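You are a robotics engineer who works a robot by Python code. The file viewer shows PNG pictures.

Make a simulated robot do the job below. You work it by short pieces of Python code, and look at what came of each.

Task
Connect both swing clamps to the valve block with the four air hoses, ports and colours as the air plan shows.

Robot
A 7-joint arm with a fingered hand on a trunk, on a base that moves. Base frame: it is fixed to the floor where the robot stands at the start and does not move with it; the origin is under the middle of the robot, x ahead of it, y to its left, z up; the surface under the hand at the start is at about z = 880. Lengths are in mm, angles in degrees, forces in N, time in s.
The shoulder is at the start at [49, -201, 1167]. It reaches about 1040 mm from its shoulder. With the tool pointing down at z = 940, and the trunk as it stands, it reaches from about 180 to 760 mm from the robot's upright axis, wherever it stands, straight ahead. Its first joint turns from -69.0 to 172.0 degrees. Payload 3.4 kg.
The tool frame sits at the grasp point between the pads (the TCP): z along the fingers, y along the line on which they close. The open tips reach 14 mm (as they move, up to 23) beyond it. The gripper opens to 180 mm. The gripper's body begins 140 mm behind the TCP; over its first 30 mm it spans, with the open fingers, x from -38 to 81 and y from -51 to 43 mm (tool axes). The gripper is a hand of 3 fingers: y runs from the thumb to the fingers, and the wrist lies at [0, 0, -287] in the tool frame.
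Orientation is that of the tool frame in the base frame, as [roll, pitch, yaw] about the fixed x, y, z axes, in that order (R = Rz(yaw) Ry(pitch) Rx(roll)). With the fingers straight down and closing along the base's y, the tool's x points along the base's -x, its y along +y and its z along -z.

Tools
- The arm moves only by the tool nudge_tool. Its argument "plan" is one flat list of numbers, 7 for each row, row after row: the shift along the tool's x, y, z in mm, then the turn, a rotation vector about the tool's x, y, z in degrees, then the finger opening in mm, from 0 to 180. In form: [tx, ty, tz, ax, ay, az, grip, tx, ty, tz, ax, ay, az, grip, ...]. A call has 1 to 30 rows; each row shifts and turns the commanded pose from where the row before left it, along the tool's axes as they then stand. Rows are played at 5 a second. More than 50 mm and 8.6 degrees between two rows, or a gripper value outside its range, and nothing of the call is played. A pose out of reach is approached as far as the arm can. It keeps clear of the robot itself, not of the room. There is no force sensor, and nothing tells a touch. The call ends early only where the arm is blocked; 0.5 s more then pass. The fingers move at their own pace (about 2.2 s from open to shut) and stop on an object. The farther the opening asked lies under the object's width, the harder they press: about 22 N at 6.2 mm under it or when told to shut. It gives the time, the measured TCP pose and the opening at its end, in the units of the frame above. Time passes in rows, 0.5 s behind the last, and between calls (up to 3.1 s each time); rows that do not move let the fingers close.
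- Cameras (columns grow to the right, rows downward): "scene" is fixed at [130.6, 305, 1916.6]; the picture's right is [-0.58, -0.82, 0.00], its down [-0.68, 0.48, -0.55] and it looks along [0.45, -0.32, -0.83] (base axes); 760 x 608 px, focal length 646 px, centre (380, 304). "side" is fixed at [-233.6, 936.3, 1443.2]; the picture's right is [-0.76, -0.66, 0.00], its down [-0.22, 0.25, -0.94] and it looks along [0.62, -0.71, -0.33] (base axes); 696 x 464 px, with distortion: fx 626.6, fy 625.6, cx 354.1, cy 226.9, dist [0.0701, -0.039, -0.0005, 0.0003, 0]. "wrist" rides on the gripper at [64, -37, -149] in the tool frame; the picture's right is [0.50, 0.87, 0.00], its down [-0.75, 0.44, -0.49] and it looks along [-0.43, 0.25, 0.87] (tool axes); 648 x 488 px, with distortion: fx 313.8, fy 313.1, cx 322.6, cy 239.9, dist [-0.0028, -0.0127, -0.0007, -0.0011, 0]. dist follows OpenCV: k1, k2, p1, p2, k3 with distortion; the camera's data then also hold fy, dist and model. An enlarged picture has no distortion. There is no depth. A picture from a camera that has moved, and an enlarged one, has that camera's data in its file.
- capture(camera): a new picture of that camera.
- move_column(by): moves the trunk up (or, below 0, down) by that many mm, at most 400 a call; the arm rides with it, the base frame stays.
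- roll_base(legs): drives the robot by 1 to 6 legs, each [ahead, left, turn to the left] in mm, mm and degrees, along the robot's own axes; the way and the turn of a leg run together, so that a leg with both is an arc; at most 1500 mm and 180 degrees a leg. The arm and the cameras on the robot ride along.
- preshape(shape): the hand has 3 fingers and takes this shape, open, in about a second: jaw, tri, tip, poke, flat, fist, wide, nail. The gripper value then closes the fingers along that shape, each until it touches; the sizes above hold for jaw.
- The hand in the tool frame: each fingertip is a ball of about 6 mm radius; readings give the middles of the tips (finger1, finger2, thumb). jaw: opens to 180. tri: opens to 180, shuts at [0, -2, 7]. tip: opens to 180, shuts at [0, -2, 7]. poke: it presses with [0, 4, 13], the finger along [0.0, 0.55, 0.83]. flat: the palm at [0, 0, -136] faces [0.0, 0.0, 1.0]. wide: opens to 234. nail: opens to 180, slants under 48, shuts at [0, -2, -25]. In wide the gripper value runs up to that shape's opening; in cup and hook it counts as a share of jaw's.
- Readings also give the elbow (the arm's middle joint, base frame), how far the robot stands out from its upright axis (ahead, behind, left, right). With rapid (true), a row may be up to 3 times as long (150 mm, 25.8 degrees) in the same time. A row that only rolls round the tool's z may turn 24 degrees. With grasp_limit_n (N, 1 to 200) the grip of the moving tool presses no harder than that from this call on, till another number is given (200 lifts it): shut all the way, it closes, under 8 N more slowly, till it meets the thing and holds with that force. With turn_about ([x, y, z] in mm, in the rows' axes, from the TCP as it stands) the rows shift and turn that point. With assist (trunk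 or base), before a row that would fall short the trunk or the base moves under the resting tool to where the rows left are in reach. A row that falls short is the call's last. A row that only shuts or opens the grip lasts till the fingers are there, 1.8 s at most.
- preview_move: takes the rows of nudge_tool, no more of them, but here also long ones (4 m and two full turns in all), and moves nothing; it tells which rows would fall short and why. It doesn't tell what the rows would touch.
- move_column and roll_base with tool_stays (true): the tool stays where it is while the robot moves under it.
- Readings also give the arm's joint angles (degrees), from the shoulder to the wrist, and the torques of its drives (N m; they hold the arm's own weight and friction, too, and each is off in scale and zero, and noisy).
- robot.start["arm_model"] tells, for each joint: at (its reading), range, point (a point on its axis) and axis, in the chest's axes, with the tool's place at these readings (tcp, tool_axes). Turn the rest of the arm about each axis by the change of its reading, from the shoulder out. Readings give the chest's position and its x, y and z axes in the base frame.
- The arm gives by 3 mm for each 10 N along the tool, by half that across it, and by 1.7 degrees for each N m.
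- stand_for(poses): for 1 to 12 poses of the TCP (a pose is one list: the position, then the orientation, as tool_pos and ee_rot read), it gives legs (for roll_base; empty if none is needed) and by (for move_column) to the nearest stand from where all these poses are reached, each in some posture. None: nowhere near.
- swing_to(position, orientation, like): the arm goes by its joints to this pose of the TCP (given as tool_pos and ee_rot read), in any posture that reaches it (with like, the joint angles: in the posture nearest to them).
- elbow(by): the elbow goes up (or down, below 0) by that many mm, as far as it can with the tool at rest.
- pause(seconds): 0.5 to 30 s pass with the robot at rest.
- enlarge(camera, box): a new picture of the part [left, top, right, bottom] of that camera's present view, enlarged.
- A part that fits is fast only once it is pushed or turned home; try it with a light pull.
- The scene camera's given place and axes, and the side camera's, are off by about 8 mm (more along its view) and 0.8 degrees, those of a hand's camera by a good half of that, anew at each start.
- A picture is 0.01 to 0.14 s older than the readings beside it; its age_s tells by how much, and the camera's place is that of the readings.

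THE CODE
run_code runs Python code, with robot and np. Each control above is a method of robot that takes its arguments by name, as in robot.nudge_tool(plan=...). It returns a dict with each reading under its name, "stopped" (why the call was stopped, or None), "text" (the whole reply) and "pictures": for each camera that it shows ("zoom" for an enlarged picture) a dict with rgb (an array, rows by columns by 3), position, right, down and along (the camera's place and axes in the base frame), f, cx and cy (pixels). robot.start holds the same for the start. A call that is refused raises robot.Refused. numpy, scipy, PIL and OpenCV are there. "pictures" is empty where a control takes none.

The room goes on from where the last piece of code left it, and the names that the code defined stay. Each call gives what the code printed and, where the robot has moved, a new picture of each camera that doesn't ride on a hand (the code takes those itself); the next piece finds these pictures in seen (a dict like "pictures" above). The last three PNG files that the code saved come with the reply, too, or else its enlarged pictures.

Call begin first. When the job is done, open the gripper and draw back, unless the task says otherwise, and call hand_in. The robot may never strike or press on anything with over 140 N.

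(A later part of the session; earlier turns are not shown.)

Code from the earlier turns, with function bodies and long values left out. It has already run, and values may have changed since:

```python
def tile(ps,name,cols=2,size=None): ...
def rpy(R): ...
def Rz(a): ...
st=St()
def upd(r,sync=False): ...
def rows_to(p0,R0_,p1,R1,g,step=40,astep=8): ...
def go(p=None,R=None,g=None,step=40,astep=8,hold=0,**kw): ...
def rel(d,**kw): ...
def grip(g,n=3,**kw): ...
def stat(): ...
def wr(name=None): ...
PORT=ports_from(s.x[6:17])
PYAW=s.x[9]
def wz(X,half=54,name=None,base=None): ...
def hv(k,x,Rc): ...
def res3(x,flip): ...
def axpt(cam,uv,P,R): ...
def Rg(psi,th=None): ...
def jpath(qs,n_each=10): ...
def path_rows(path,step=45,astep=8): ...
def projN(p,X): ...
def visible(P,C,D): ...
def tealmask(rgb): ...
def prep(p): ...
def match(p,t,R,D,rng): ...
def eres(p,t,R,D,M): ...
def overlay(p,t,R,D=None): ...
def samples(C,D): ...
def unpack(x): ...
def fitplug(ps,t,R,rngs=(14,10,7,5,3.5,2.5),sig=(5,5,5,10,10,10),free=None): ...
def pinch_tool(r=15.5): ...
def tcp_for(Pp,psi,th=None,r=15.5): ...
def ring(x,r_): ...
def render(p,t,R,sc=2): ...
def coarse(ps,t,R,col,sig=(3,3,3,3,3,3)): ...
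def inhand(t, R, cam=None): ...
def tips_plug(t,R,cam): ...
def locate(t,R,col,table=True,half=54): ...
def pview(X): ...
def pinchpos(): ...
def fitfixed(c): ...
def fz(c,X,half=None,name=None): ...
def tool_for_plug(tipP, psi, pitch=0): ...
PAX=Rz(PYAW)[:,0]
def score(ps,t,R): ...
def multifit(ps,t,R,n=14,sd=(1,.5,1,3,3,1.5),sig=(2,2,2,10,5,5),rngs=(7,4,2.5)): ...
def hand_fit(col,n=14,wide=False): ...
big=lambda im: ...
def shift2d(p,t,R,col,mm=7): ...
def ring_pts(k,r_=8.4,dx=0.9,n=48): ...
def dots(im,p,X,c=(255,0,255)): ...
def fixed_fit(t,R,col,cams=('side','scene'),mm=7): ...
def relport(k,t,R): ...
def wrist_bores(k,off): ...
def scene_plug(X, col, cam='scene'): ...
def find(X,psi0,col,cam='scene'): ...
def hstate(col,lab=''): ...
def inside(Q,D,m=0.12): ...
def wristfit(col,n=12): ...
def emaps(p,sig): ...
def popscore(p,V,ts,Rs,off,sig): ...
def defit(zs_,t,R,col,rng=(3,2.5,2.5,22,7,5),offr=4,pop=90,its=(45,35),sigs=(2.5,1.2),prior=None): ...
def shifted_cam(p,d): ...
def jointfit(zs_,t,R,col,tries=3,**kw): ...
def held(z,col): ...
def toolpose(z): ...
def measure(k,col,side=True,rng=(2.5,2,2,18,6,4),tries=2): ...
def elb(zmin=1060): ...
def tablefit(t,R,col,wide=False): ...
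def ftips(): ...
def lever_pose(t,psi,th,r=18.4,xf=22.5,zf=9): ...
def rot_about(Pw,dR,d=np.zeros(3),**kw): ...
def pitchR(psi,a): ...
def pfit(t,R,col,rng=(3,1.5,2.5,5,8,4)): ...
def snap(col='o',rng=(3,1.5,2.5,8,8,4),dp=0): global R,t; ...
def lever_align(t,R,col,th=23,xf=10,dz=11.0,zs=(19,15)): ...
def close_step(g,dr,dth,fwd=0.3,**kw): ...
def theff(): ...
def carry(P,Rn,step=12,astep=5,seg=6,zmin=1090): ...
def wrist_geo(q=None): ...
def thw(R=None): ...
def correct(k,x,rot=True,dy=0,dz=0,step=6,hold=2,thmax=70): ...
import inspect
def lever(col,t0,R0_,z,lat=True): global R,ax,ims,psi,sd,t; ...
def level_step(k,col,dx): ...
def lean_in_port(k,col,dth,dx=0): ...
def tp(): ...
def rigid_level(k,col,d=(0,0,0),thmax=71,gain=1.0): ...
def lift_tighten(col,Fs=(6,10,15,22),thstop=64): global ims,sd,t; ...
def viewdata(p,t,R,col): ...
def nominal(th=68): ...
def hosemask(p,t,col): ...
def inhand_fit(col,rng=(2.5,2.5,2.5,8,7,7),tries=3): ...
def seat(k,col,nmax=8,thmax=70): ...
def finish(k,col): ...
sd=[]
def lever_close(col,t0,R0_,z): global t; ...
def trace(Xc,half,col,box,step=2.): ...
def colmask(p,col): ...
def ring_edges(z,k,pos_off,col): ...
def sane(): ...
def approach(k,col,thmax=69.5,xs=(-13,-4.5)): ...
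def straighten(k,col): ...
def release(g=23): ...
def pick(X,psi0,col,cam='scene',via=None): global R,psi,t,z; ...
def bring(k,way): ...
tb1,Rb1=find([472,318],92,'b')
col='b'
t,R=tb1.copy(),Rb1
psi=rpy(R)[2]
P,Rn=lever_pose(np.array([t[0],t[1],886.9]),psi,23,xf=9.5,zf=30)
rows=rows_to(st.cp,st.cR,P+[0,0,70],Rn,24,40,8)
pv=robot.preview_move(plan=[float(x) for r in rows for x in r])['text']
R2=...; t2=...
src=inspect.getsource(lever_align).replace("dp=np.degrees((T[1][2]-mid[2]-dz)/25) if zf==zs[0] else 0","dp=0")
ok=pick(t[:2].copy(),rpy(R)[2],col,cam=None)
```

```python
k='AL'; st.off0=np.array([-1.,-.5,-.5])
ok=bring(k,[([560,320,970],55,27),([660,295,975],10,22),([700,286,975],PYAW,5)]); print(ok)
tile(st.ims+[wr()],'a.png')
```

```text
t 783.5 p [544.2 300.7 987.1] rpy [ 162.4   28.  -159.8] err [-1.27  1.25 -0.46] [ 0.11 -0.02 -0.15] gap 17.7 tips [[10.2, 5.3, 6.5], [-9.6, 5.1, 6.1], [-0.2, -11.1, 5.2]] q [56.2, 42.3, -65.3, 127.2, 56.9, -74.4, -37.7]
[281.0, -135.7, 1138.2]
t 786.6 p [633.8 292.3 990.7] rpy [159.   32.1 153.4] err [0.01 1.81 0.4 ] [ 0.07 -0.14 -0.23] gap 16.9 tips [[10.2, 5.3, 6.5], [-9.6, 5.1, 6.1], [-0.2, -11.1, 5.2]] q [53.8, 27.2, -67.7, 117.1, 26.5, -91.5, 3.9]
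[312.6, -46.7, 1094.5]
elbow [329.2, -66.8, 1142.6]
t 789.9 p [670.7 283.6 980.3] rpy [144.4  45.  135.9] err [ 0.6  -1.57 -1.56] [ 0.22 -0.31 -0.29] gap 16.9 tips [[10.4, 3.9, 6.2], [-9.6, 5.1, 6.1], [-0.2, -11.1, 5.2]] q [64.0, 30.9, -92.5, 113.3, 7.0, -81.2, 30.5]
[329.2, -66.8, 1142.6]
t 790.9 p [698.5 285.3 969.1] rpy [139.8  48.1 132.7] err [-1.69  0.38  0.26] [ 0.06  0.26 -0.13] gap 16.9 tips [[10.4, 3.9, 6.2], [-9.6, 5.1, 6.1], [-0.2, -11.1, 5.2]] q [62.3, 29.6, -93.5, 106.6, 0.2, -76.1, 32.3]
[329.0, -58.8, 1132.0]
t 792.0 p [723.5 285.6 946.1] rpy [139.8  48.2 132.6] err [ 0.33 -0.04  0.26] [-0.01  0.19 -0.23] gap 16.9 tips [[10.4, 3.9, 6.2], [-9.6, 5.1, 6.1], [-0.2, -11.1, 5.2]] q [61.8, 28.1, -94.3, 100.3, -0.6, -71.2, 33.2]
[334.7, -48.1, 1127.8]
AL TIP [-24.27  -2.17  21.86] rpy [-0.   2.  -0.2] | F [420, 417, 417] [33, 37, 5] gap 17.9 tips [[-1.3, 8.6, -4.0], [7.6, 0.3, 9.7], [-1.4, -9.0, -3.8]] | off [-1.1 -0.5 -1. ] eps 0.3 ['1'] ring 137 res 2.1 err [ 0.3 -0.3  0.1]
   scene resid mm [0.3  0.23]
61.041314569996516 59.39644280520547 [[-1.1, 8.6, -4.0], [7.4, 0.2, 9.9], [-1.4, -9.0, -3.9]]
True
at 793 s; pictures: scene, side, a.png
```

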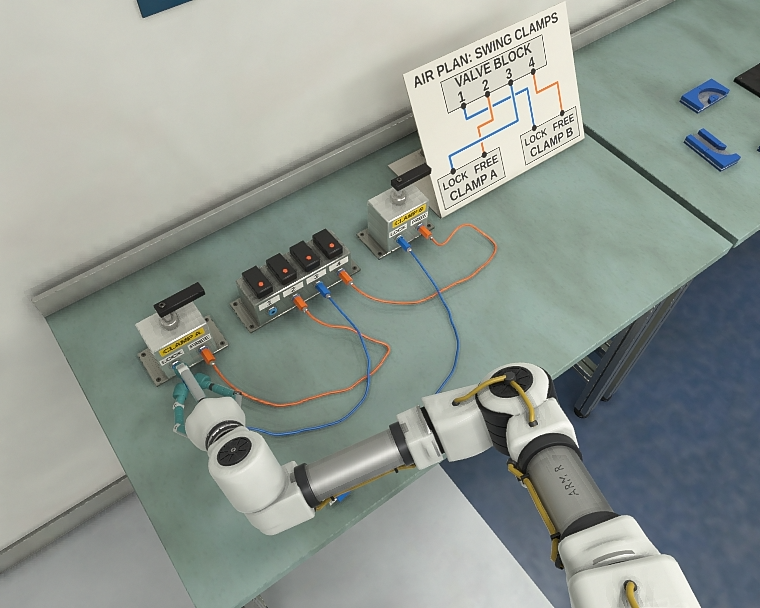

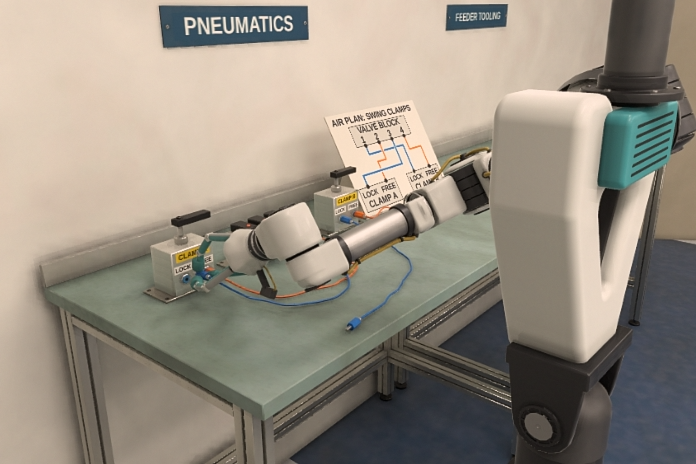

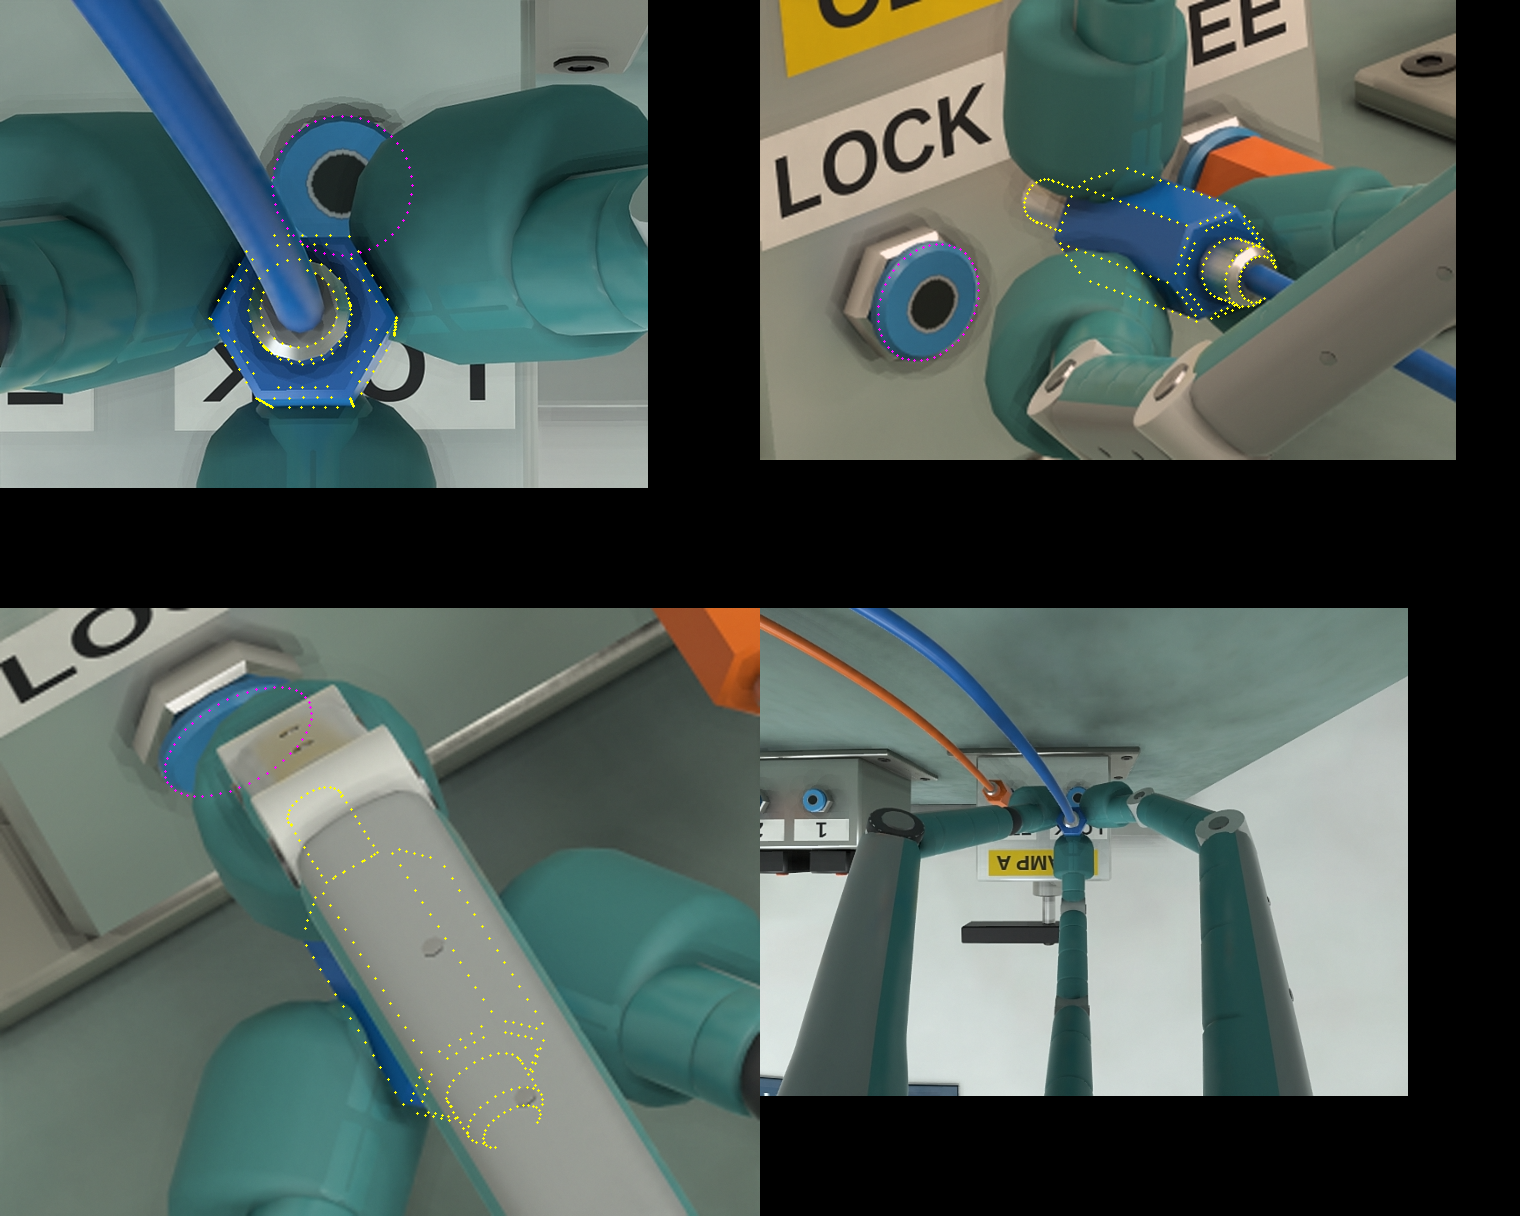

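```python
st.usescene=False; st.dsc=np.zeros(2)
grip(4,3,grasp_limit_n=19); e,a=measure(k,col,rng=(2,2,2,6,8,5)); print(theff(),tp())
ok=e is not None and sane() and approach(k,col); print(ok,tp(),theff(),thw(st.R))
tile(st.ims+[wr()],'a.png')
```

```text
AL TIP [-23.7   -1.34  22.11] rpy [-0.6  2.9 -0.6] | F [376, 371] [39, 36] gap 17.8 tips [[-2.2, 8.4, -4.5], [7.5, 0.3, 9.6], [-1.8, -10.0, -4.5]] | off [-3.4  1.3 -0.9] eps 0.7 ['1'] ring 148 res 1.0 err [-0.1 -0.1  0.2]
62.04635824028046 [[-2.0, 8.5, -4.5], [7.1, 0.1, 9.9], [-1.6, -9.9, -4.7]]
AL TIP [-13.37   0.65  -0.75] rpy [-0.1 -0.1  0.4] | F [376, 372] [41, 41] gap 17.5 tips [[-2.4, 8.3, -4.6], [7.3, 0.2, 9.5], [-1.4, -9.8, -5.2]] | off [-1.9  0.6 -0.4] eps 0.5 ['1'] ring 61 res 0.6 err [-1.   0.6 -0.1]
AL TIP [-4.29  0.21 -0.35] rpy [ 0.2  0.3 -0.2] | F [380, 380] [34, 43] gap 17.6 tips [[-2.3, 8.2, -4.8], [7.4, 0.0, 9.4], [-1.3, -10.0, -5.3]] | off [-2.3  0.5 -2. ] eps 0.7 ['1'] ring 57 res 1.7 err [-0.5  1.3 -0.7]
AL TIP [2.42 0.06 0.27] rpy [-0.5  0.4  0.4] | F [378, 377] [47, 27] gap 17.0 tips [[-2.5, 8.3, -4.9], [7.0, 0.1, 8.9], [-1.5, -9.8, -5.4]] | off [-2.   0.4 -0.4] eps 0.1 ['1'] ring 43 res 0.7 err [-2.   0.4 -0.5]
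True [[-2.1, 8.4, -4.9], [6.5, -0.1, 9.3], [-1.3, -9.7, -5.6]] 62.832179773055216 62.28426029146389
at 799 s; pictures: scene, side, a.png
```

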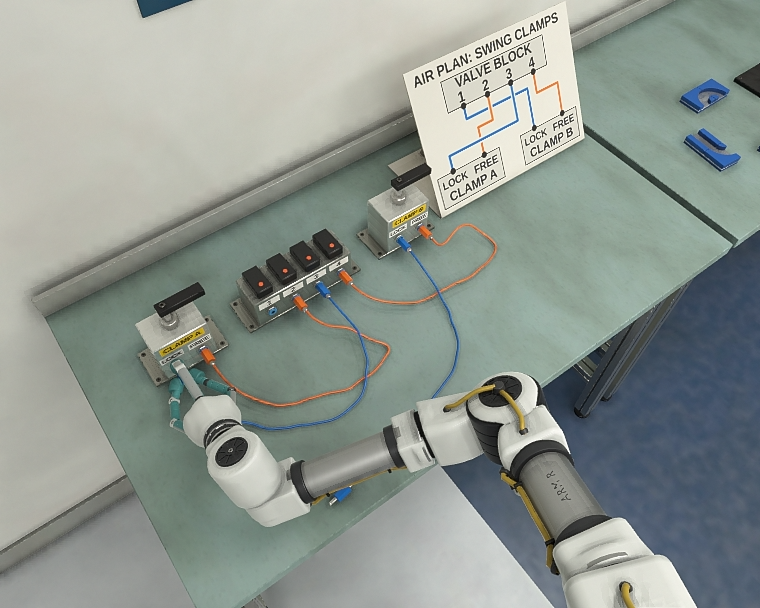

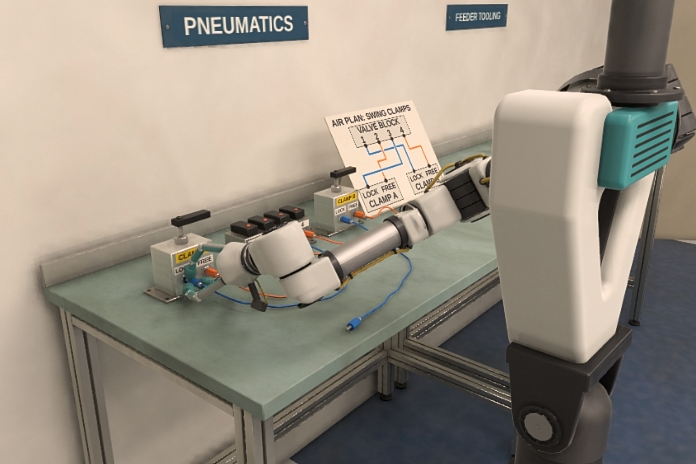

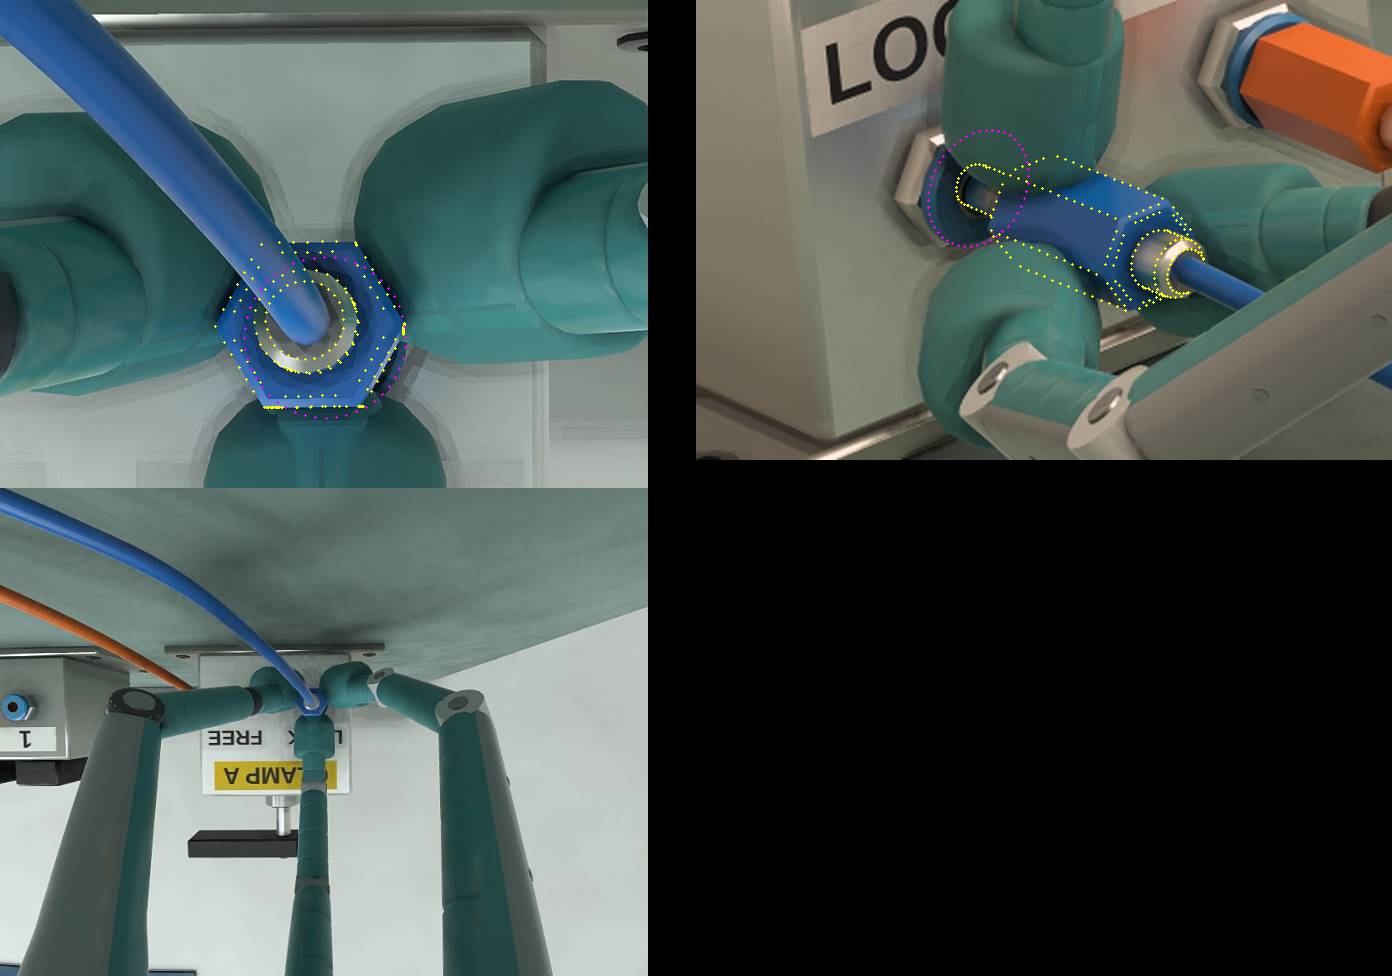

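```python
grip(4,1,grasp_limit_n=10)
e,a=level_step(k,col,2.5)
for i in range(2):
    if e is None or e[0]<2.5: break
    e,a=lean_in_port(k,col,3,0.6); print(tp())
im=[]
if e is not None and e[0]>2.5 and sane(): im=seat(k,col)
print(st.e); tile((im or st.ims)[-6:],'a.png',cols=3,size=(522,348))
```

```text
AL TIP [ 3.61  0.2  -0.22] rpy [-1.4  0.2  0.3] | F [385, 383] [39, 43] gap 16.8 tips [[-1.0, 9.3, -5.2], [7.8, 0.1, 9.4], [-0.7, -9.8, -4.9]] | off [-1.7  0.2 -0.5] eps 0.6 [] ring 56 res 1.0 err [-2.9  1.5  0.2]
AL TIP [ 4.99 -0.36 -0.32] rpy [-1.9  1.6 -0.2] | F [381, 379] [44, 41] gap 16.6 tips [[-0.6, 9.2, -5.5], [8.3, -0.6, 8.3], [-0.3, -9.9, -5.2]] | off [-1.4 -0.3 -2.2] eps 0.1 [] ring 2 res 0.1 err [-1.9  0.2  0.7]
   lean 65.2 theff 66.9
[[0.1, 9.4, -5.2], [7.2, -0.9, 9.2], [0.4, -9.7, -5.5]]
AL TIP [ 4.87 -0.35 -0.14] rpy [-1.5 -0.1 -0.7] | F [389, 389] [45, 29] gap 16.6 tips [[-1.1, 9.4, -5.7], [7.8, -0.4, 8.1], [-0.8, -9.7, -5.4]] | off [-1.3  0.5 -2.2] eps 0.3 [] ring 48 res 0.9 err [-1.9 -0.4 -0.2]
   lean 68.5 theff 68.2
[[-0.3, 9.6, -5.6], [6.5, -0.6, 9.1], [0.1, -9.5, -5.7]]
AL TIP [ 6.54 -0.48 -0.09] rpy [-1.4  0.2 -0.9] | F [387, 383] [38, 34] gap 16.6 tips [[-0.6, 9.3, -5.4], [8.4, -0.3, 7.8], [-0.2, -9.6, -5.7]] | off [-1.4 -0.1 -1.3] eps 0.3 [] ring 56 res 1.0 err [-2.1  0.7 -0.7]
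AL TIP [7.28 0.05 0.02] rpy [-1.4  2.7 -1. ] | F [368, 364] [42, 38] gap 16.9 tips [[0.2, 8.2, -5.7], [7.9, -0.7, 7.8], [0.0, -9.0, -5.6]] | off [-3.1 -0.8 -1.1] eps 1.4 [] ring 59 res 0.8 err [-3.3  0.3  0.4]
    [[1.2, 8.4, -5.3], [6.2, -0.9, 9.2], [1.3, -8.8, -5.7]] 71.2
AL TIP [7.69 0.25 0.04] rpy [-1.4  2.7 -1. ] | F [370, 367] [41, 37] gap 17.5 tips [[0.3, 8.0, -5.8], [7.5, -0.1, 7.4], [0.1, -9.2, -5.7]] | off [-4.  -0.2 -0.5] eps 1.8 [] ring 72 res 1.0 err [-5.4  1.5  0.4]
    [[1.3, 8.2, -5.4], [5.9, -0.2, 8.8], [1.3, -9.0, -5.8]] 71.0
AL TIP [7.14 1.41 1.3 ] rpy [-1.4  1.4 -1.6] | F [369, 368] [43, 30] gap 17.5 tips [[0.5, 8.3, -5.8], [7.8, 0.1, 7.4], [0.3, -8.9, -5.7]] | off [-4.2  2.4 -0.4] eps 0.2 [] ring 41 res 0.6 err [-5.8  1.5  0.7]
    [[1.3, 8.5, -5.4], [6.3, 0.1, 8.7], [1.6, -8.7, -5.8]] 70.0
AL TIP [10.35 -0.58 -0.21] rpy [-1.2  1.2 -1.4] | F [368, 367] [36, 29] gap 18.1 tips [[0.3, 8.3, -6.0], [7.7, -1.3, 7.3], [0.2, -8.9, -5.9]] | off [-2.9  1.1 -0.9] eps 0.7 [] ring 29 res 0.6 err [-7.9  1.2  1.5]
    [[1.2, 8.5, -5.7], [6.3, -1.3, 8.5], [1.4, -8.7, -6.0]] 69.8
AL TIP [14.03 -0.77 -0.31] rpy [-1.   1.  -1.2] | F [369, 366] [35, 31] gap 18.0 tips [[0.4, 8.4, -6.0], [7.8, -1.2, 7.3], [0.2, -8.8, -5.9]] | off [-2.6 -0.2 -0.9] eps 0.2 [] ring 30 res 0.3 err [-6.9  1.9  1.3]
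    [[1.3, 8.5, -5.7], [6.4, -1.3, 8.5], [1.4, -8.7, -6.0]] 69.6
[14.03 -0.77 -0.31]
at 811 s; pictures: scene, side, a.png
```

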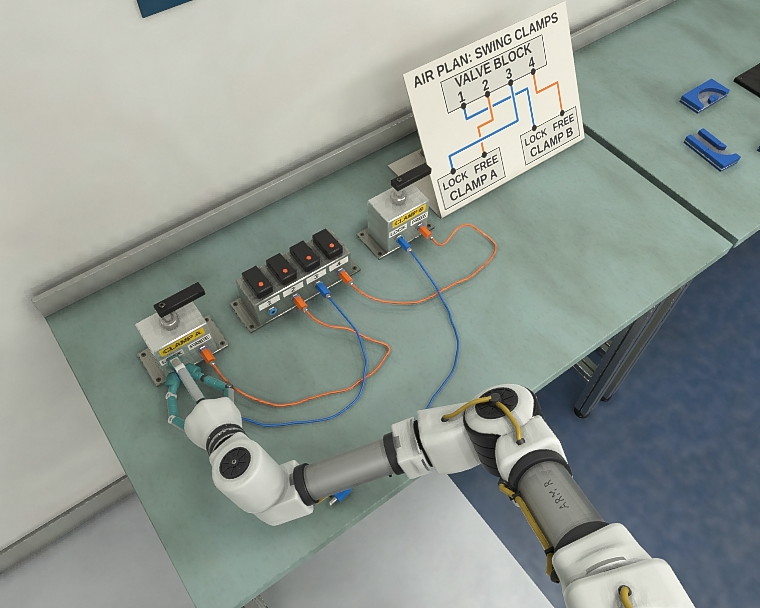

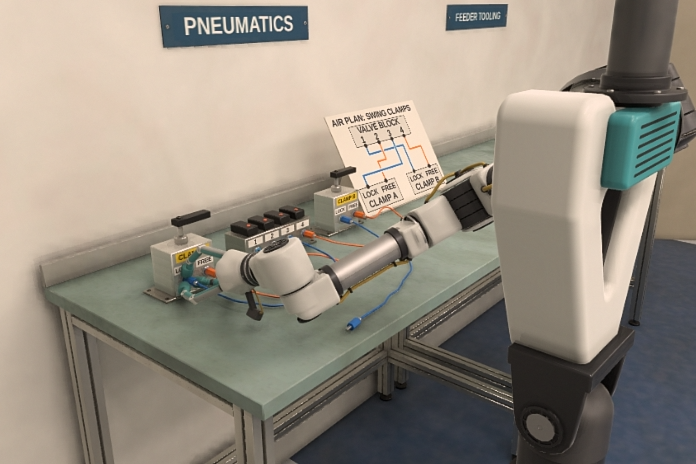

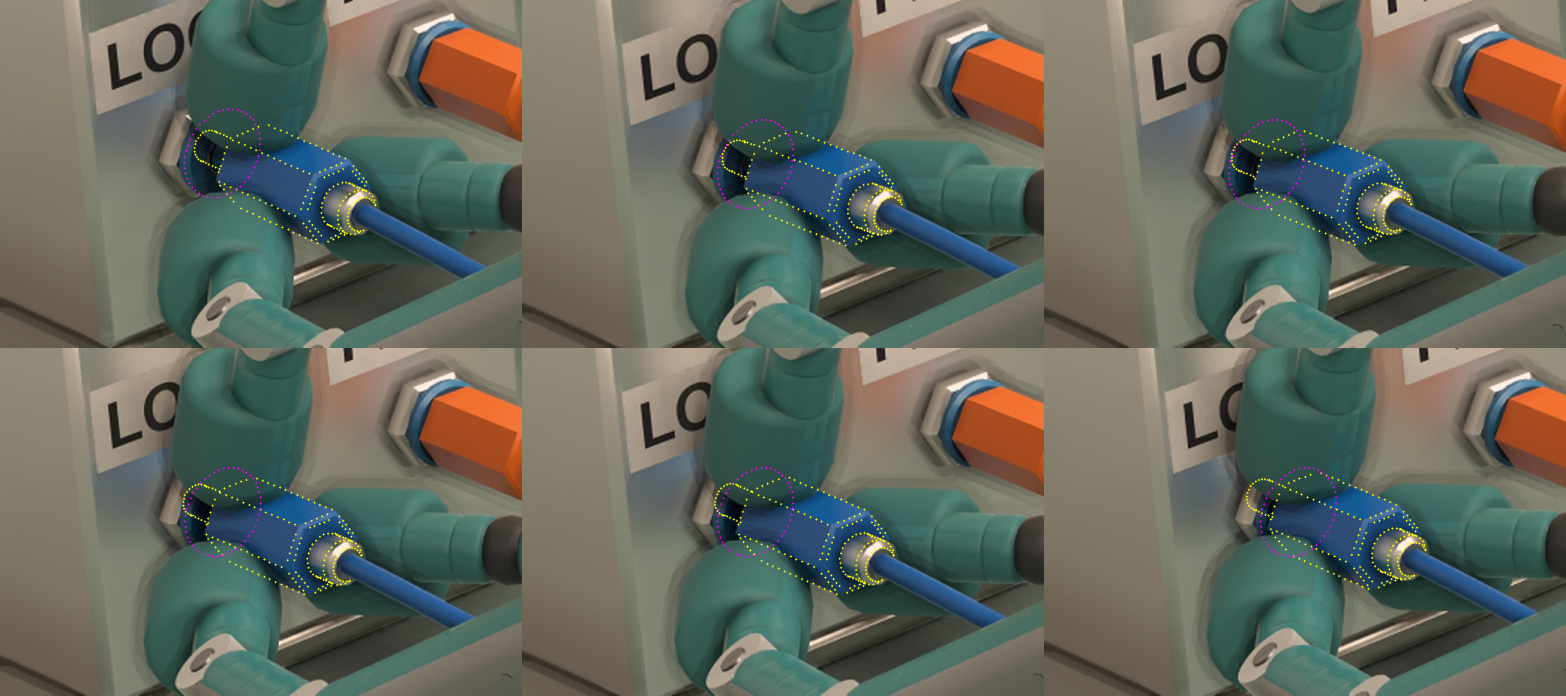

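```python
rel(3*PAX,step=2,hold=1); e1,a=measure(k,col); p1=st.p.copy(); im=[st.ims[1]]
rel(-13.5*PAX+[0,0,1],step=3,hold=1); e2,a=measure(k,col); im.append(st.ims[1]); print((st.p-p1)@PAX, tp())
tile(im,'a.png')
```

```text
AL TIP [14.14 -0.73 -0.27] rpy [-1.1  0.8 -1.1] | F [370, 368] [44, 28] gap 18.5 tips [[0.9, 8.6, -6.0], [7.2, 0.6, 8.0], [0.7, -8.6, -5.9]] | off [-1.4 -0.  -2.2] eps 0.5 [] ring 24 res 0.3 err [-9.6  1.3  0.5]
AL TIP [13.56  0.08 -0.12] rpy [0.4 2.4 0.2] | F [375, 371] [39, 34] gap 15.3 tips [[0.3, 7.6, -5.6], [8.3, -0.7, 7.6], [-1.2, -9.6, -5.6]] | off [-2.3  0.1 -1. ] eps 1.6 [] ring 76 res 0.2 err [ 2.3  1.5 -1.1]
-1.6054749259940788 [[1.5, 7.6, -5.5], [6.6, -0.7, 9.0], [-0.2, -9.6, -5.7]]
at 814 s; pictures: scene, side, a.png
```

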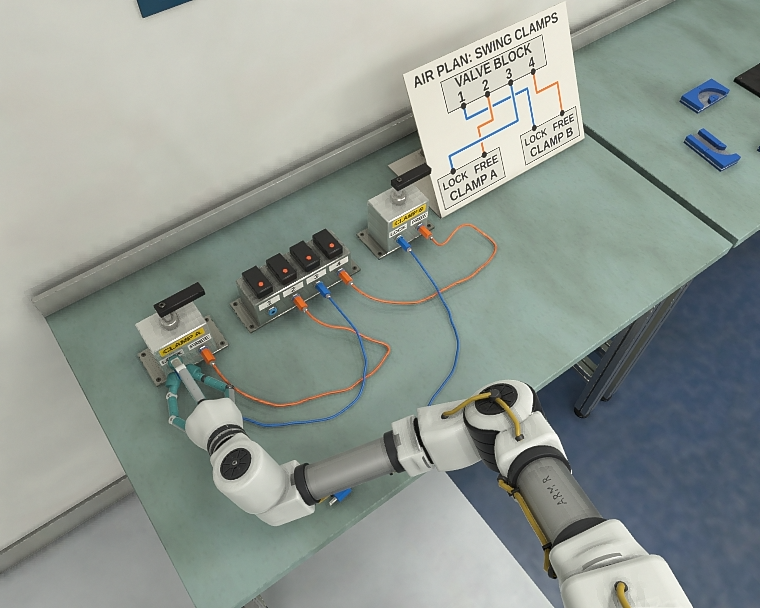

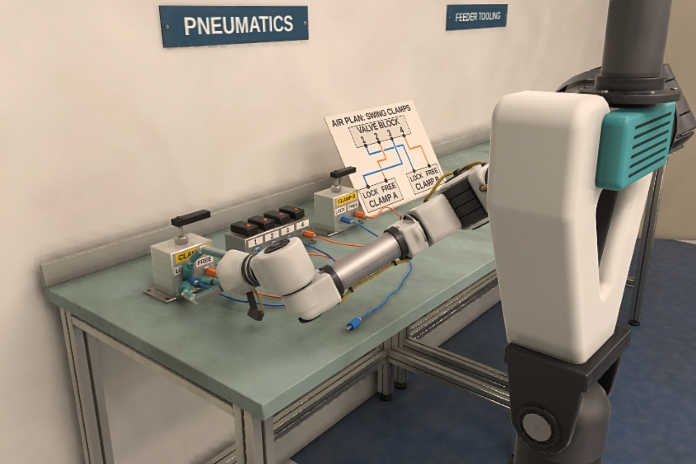

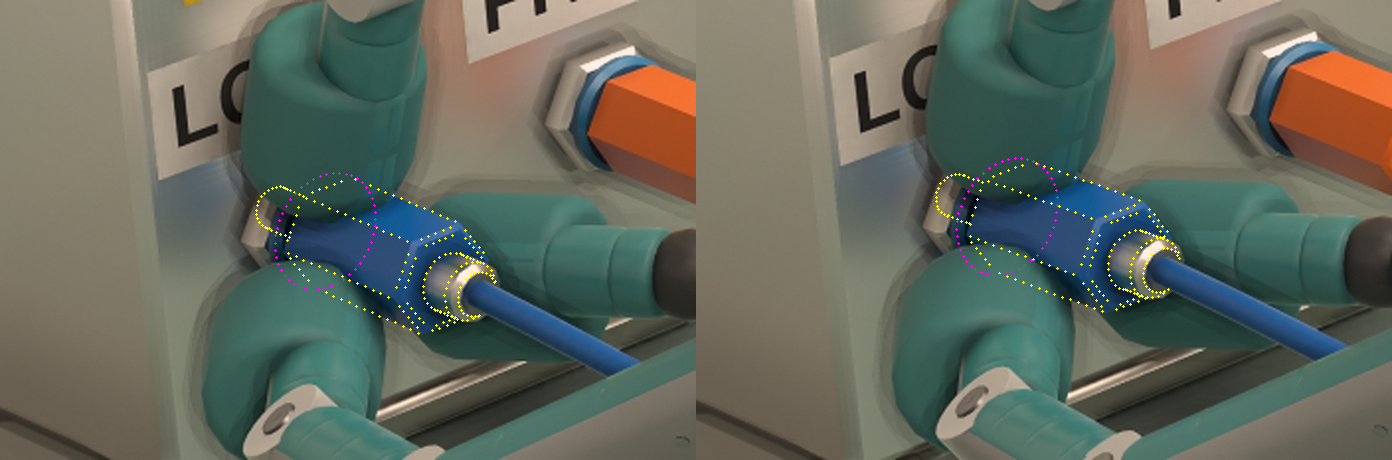

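```python
release(); stat()
go(np.array([520,60,1100.]),Rg(70,23),g=24,step=25,astep=5,hold=1); stat(); print(st.r['elbow'])
def seated(k,col):
    R0_=Rz(PYAW); t0=PORT[k]+(14-26.7)*PAX
    a=fz('side',t0+8*PAX,24); b=fz('scene',t0+8*PAX,24)
    best=None
    for roll in (0,):
        t,R,offs_=None,None,None
        F,t,R,offs_=defit([a,b],t0,R0_,col,rng=(2.5,1,1,30,4,4),offr=.01)
    t,R=fitplug([a,b],t,R,rngs=(3,2.5),sig=(2,1,1,5,3,3))
    e,an=relport(k,t,R); print(k,col,'tip',e,'rpy',an.round(1),round(score([a],t,R)),round(score([b],t,R)))
    return overlay(a,t,R),a,b
out={}
for k_,c_ in (('AL','b'),('AF','o'),('2','o'),('3','b'),('4','o'),('BL','b'),('BF','o')): out[k_]=seated(k_,c_)
tile([o[2]['rgb'][150:450,200:560] for o in out.values()],'a.png',cols=4); tile([o[0][100:360,180:560] for o in out.values()],'b.png',cols=4)
```

```text
t 819.7 p [723.4 284.  983.3] rpy [128.1  53.4 123.9] err [0. 0. 0.] [0. 0. 0.] gap 21.6 tips [[15.1, 8.5, 7.6], [-15.6, 9.4, 6.9], [-0.4, -16.7, 7.6]] q [60.5, 29.3, -94.3, 101.8, -11.6, -72.0, 36.6]
t 823.6 p [ 517.9   61.2 1101.3] rpy [ 168.    19.8 -142.4] err [-2.1  1.2  1.3] [ 0.03 -0.01 -0.3 ] gap 23.3 tips [[15.7, 8.7, 7.3], [-15.7, 8.8, 6.9], [-0.2, -17.6, 7.0]] q [111.3, 70.2, -100.2, 120.7, 108.1, -72.7, -80.4]
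[174.7, -248.3, 1343.6]
AL b tip [13.63 -0.01 -0.32] rpy [0.  1.9 0.4] 74 58
AF o tip [13.85  0.04 -0.05] rpy [ 0.8 -0.2  0.2] 65 65
2 o tip [14.15 -0.17 -0.32] rpy [-0.6  0.1  0.1] 73 61
3 b tip [14.09 -0.26 -0.43] rpy [-1.5  0.4  0.3] 72 71
4 o tip [13.84 -0.18 -0.38] rpy [0.5 0.7 0.6] 76 83
BL b tip [13.86 -0.37 -0.2 ] rpy [ 0.8 -1.  -0.5] 81 72
BF o tip [13.59 -0.1  -0.34] rpy [-0.9  0.6  0.4] 68 22
at 824 s; pictures: scene, side, a.png, b.png
```

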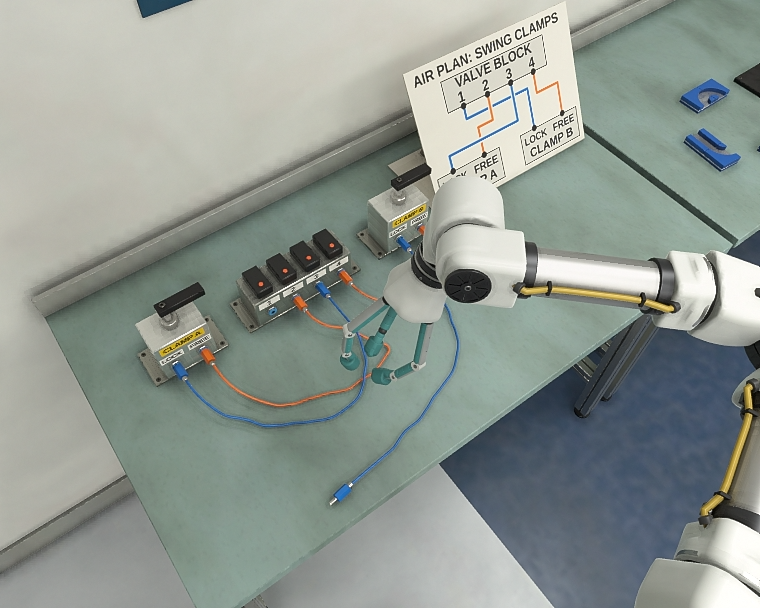

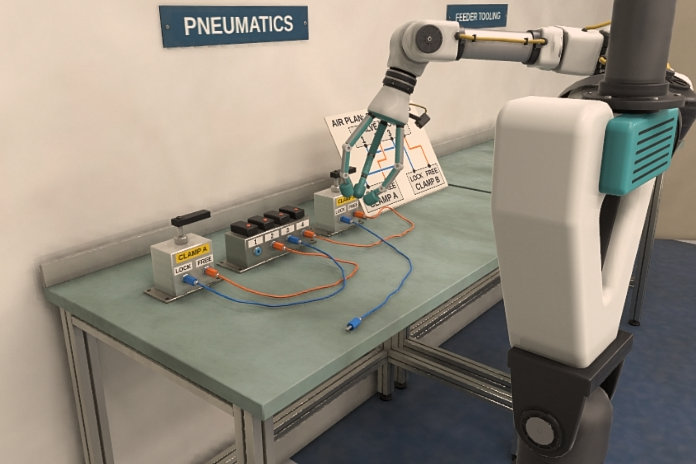

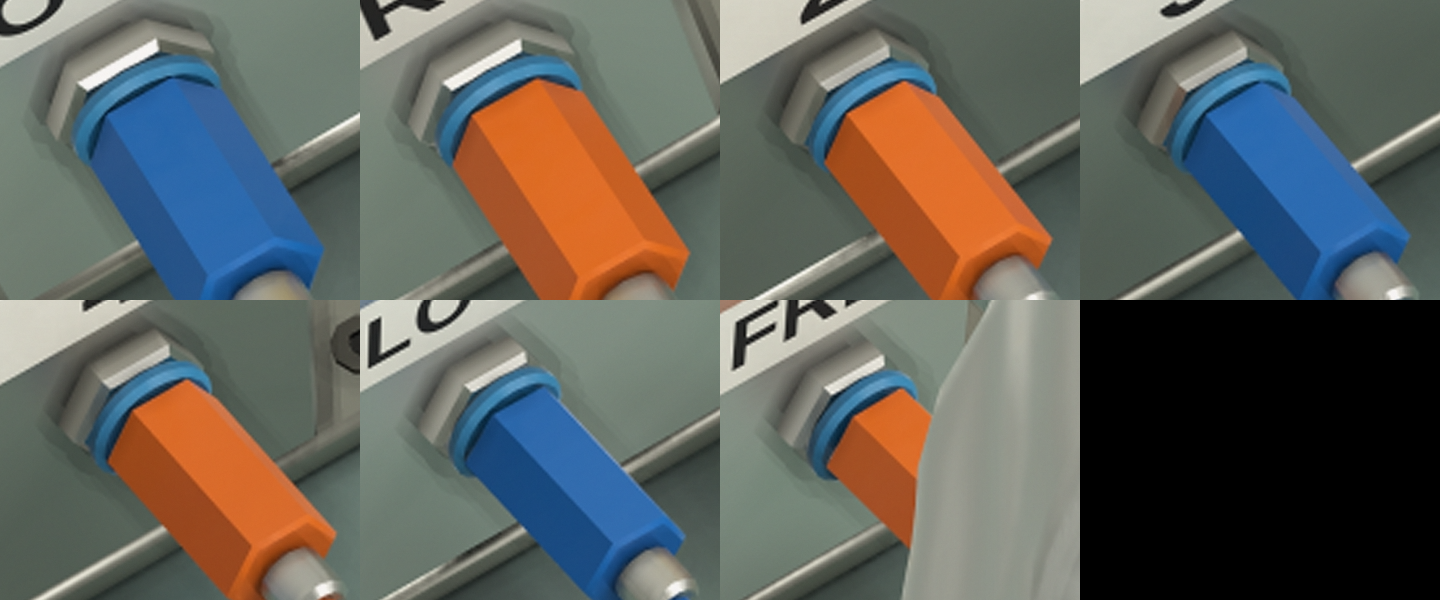

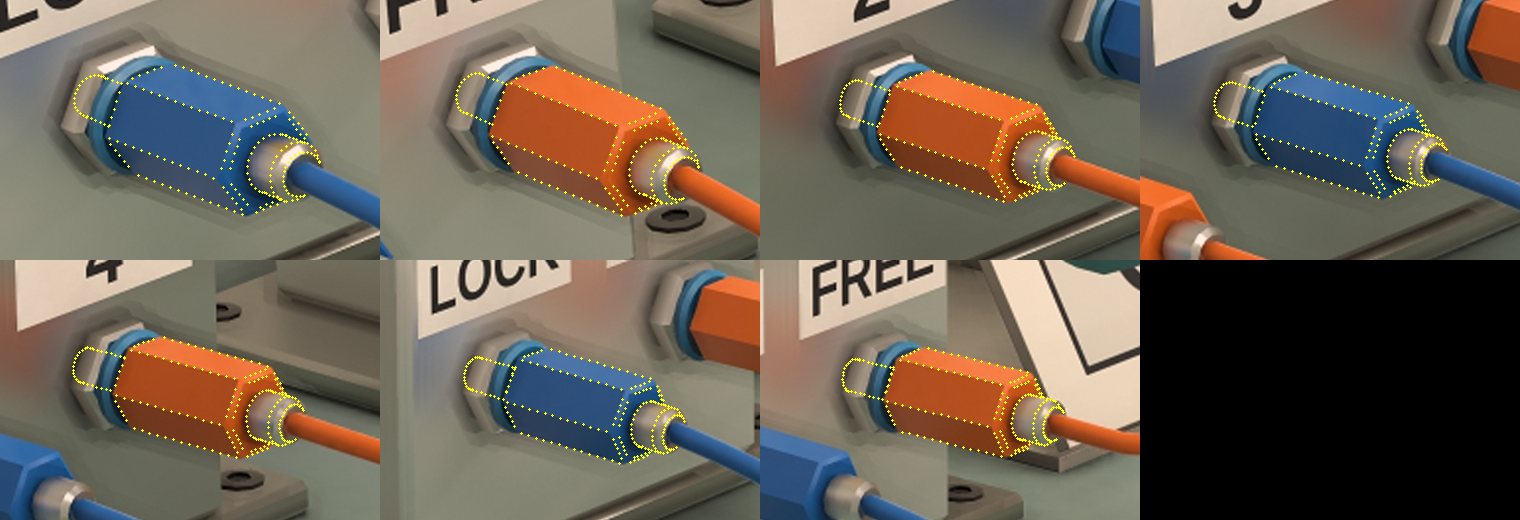

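```python
upd(robot.elbow(by=-130.),True); stat(); print(st.r['elbow'])
st.pim=[]; col='b'
ok=pick([441,165],100,col); print(ok); print(st.r['elbow'])
if st.pim: tile(st.pim+[sd[-1]],'a.png',cols=3,size=(486,366))
```

```text
t 825.4 p [ 517.3   59.5 1101.4] rpy [ 168.1   19.7 -142.4] err [0. 0. 0.] [0. 0. 0.] gap 23.3 tips [[15.7, 8.7, 7.3], [-15.7, 8.8, 6.9], [-0.2, -17.6, 7.0]] q [101.8, 70.4, -86.2, 120.3, 107.3, -78.5, -78.8]
[176.1, -247.0, 1308.4]
found [441.34 164.64 887.  ] 100.4 94
t 827.3 p [444.6 155.5 986.1] rpy [ 168.4   19.9 -111.2] err [0. 0. 0.] [0. 0. 0.] gap 23.3 tips [[15.7, 8.7, 7.3], [-15.7, 8.8, 6.9], [-0.2, -17.6, 7.0]] q [91.7, 63.9, -92.9, 128.4, 102.3, -69.6, -98.9]
[221.9, -228.2, 1282.9]
[441.55 166.12 885.89] [  0.07   0.25 100.36] [410, 410] [81]
0.2 0 [441.45 165.33 886.9 ] [ -0.1    0.53 100.4 ] [89] [[-14.5, 15.3, 8.3], [10.3, -0.5, 19.2], [-14.2, -15.5, 8.7]]
0.1 0 [442.73 165.54 887.06] [  0.11   0.52 100.38] [87] [[-15.8, 16.1, 4.7], [9.1, 0.3, 15.6], [-15.4, -14.6, 5.0]]
t 831.4 p [442.9 155.5 901.4] rpy [ 167.7   19.5 -112. ] err [-0.47 -0.1   0.22] [-0.15  0.38 -0.49] gap 23.3 tips [[15.7, 8.7, 7.3], [-15.7, 8.8, 6.9], [-0.2, -17.6, 7.0]] q [80.7, 61.7, -97.5, 124.8, 91.6, -61.6, -100.6]
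rpy [-0.2 15.8 99.8] z 890.4 [307, 307] [72] tips [[-11.0, 15.4, -4.7], [9.4, 0.5, 11.9], [-10.5, -15.3, -4.1]] gap 23.1 err [ 0.5 -0.2  2.8]
   r [17.9, 17.0, 17.6]
rpy [  0.1  16.4 100. ] z 890.4 [273, 273] [62] tips [[-5.1, 12.2, -2.7], [10.2, 0.1, 10.7], [-5.4, -11.7, -3.7]] gap 21.1 err [1.  0.7 1.3]
   r [13.8, 13.7, 13.9]
rpy [-0.4 17.4 99.7] z 890.5 [259, 259] [63] tips [[-4.0, 12.1, -2.7], [10.3, -0.0, 11.7], [-4.1, -11.8, -3.9]] gap 20.5 err [ 0.7 -0.4  0.1]
   r [13.8, 13.7, 13.9]
rpy [ 1.2 17.6 99.5] z 891.2 [242, 241] [60] tips [[-3.5, 10.7, -3.3], [8.6, 0.4, 11.4], [-2.7, -11.6, -3.0]] gap 19.9 err [ 0.7 -1.7 -0.5]
   r [12.5, 12.4, 13.1]
rpy [-1.7 28.  98.8] z 900.8 [116, 116] [37] tips [[-5.0, 11.1, -5.5], [5.6, -0.2, 11.2], [-3.9, -11.4, -4.3]] gap 18.5 err [-0.6  0.2 -1.1]
   r [13.6, 11.9, 13.1]
theff 59.80535419131548
True
[214.8, -226.0, 1250.6]
at 838 s; pictures: scene, side, a.png
```

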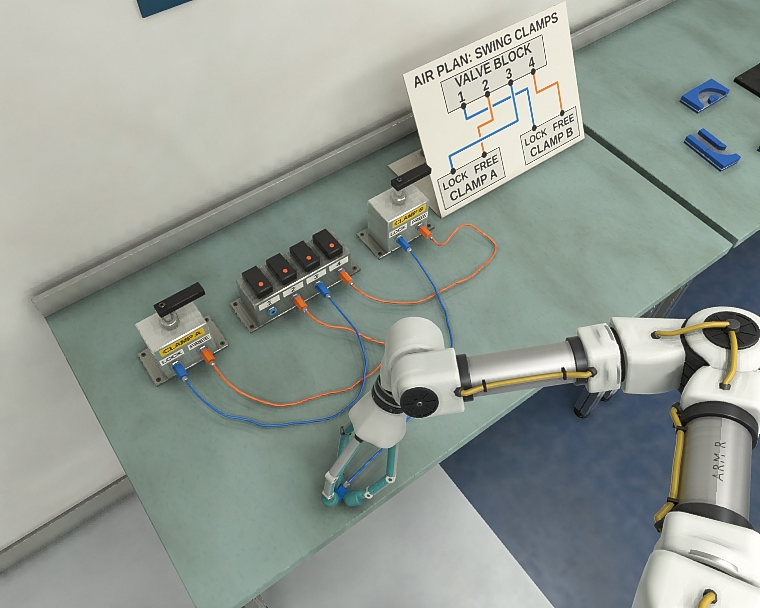

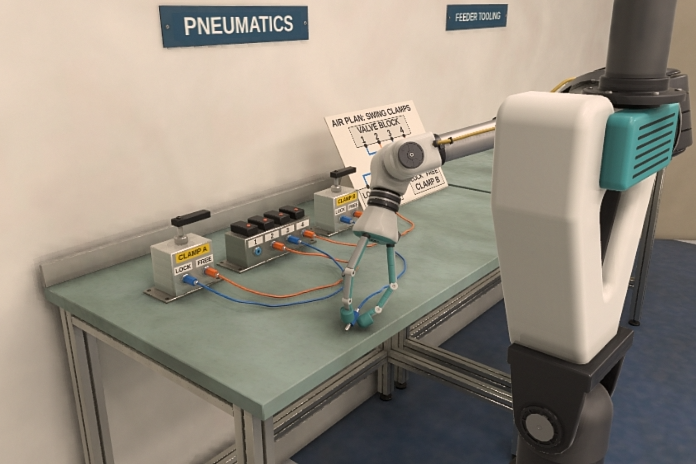

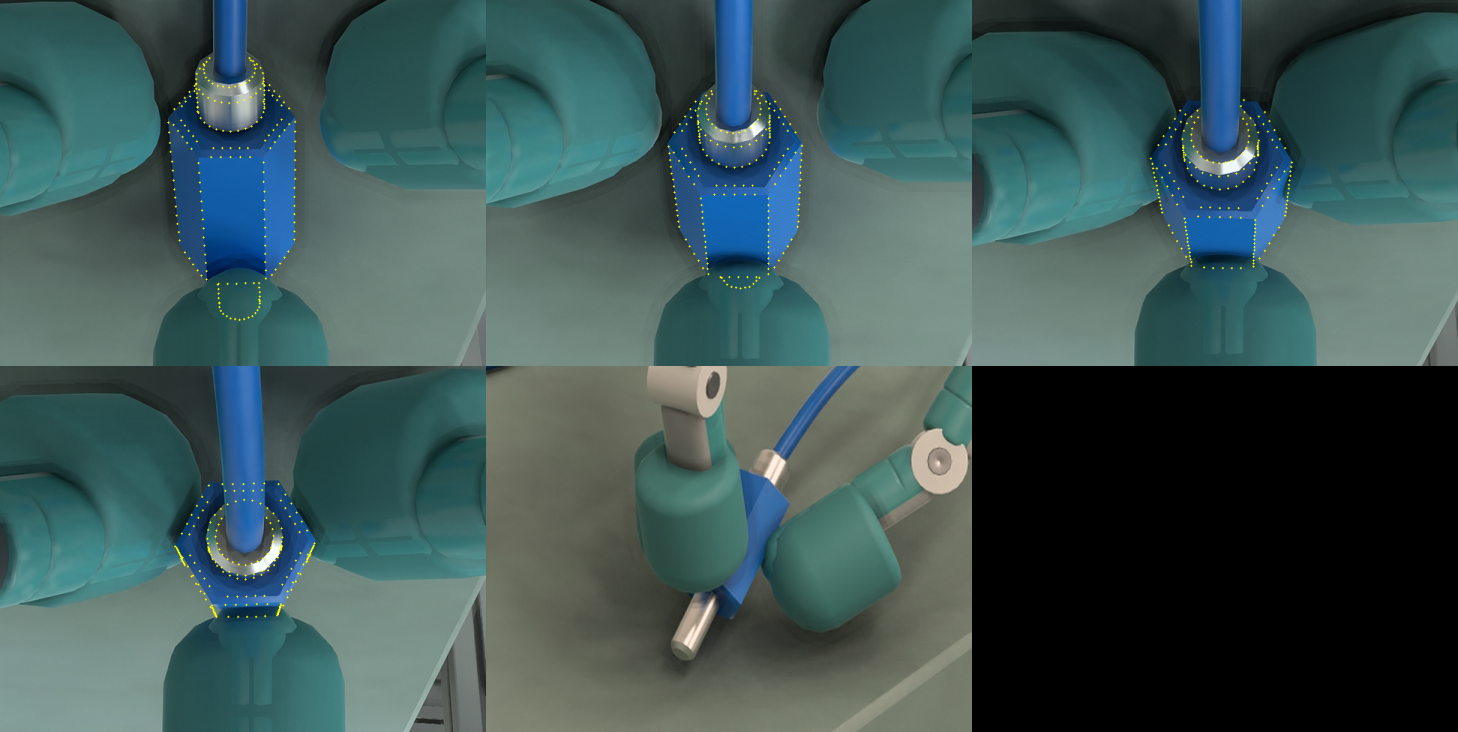

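```python
k='1'; grip(4,3,grasp_limit_n=8); st.usescene=True; st.off0=np.array([-1.7,0,-.9])
ok=bring(k,[([540,155,970],58,27),([655,108,975],12,22),([705,96,975],PYAW,5)]); print(ok)
tile(st.ims+[wr()],'a.png')
```

```text
t 843.3 p [525.8 132.6 991.4] rpy [ 161.3   27.5 -155.8] err [0.27 0.88 2.47] [-0.04 -0.04 -0.02] gap 17.9 tips [[11.6, 6.4, 5.9], [-10.2, 5.7, 5.7], [-0.3, -13.1, 6.1]] q [84.0, 70.5, -93.3, 128.8, 83.2, -51.2, -60.5]
[178.7, -247.7, 1278.2]
t 846.5 p [627.4 101.7 991.5] rpy [157.6  31.6 156.6] err [ 0.71 -0.22  0.03] [ 0.35 -0.12  0.19] gap 17.7 tips [[11.4, 3.8, 6.4], [-10.2, 5.7, 6.5], [-0.3, -13.1, 6.1]] q [77.1, 62.2, -93.2, 125.8, 42.2, -59.7, 3.4]
[225.6, -222.3, 1245.5]
t 847.8 p [671.4  95.9 982.1] rpy [144.6  44.7 138.1] err [-1.11  0.96 -0.19] [0.08 0.25 0.01] gap 17.7 tips [[11.4, 3.8, 6.4], [-10.2, 5.7, 6.5], [-0.3, -13.1, 6.1]] q [64.6, 58.4, -91.9, 120.3, 8.6, -59.5, 25.2]
[228.5, -207.6, 1192.3]
t 848.8 p [703.2  94.5 969.4] rpy [139.4  48.  134.3] err [-0.25  0.78  0.29] [ 0.3   0.38 -0.01] gap 17.7 tips [[11.4, 3.8, 6.4], [-10.2, 5.7, 6.5], [-0.3, -13.1, 6.1]] q [60.8, 55.6, -90.7, 112.9, -0.3, -54.6, 29.0]
[234.3, -194.8, 1174.5]
t 849.9 p [726.7  96.  945.9] rpy [139.4  48.  134.3] err [ 0.26  1.56 -0.21] [ 0.3   0.38 -0.01] gap 17.7 tips [[11.4, 4.2, 6.2], [-8.8, 4.6, 5.7], [-0.3, -13.1, 6.1]] q [59.6, 52.6, -91.0, 106.0, -2.1, -50.8, 30.3]
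[241.7, -182.9, 1165.4]
1 TIP [-24.34   1.05  16.27] rpy [-3.3  7.7  2.3] | F [644, 642, 638] [51, 44, 26] gap 17.7 tips [[-3.4, 9.9, -4.6], [5.1, 0.1, 11.0], [-2.7, -11.0, -3.2]] | off [-1.6 -1.  -0.3] eps 0.5 [] ring 132 res 0.6 err [ 0.4  1.7 -0.4]
   scene resid mm [ 0.01 -0.01]
67.09004930517997 59.46586059582806 [[-2.7, 10.2, -4.3], [3.6, -0.7, 11.5], [-2.4, -10.7, -4.3]]
True
at 851 s; pictures: scene, side, a.png
```

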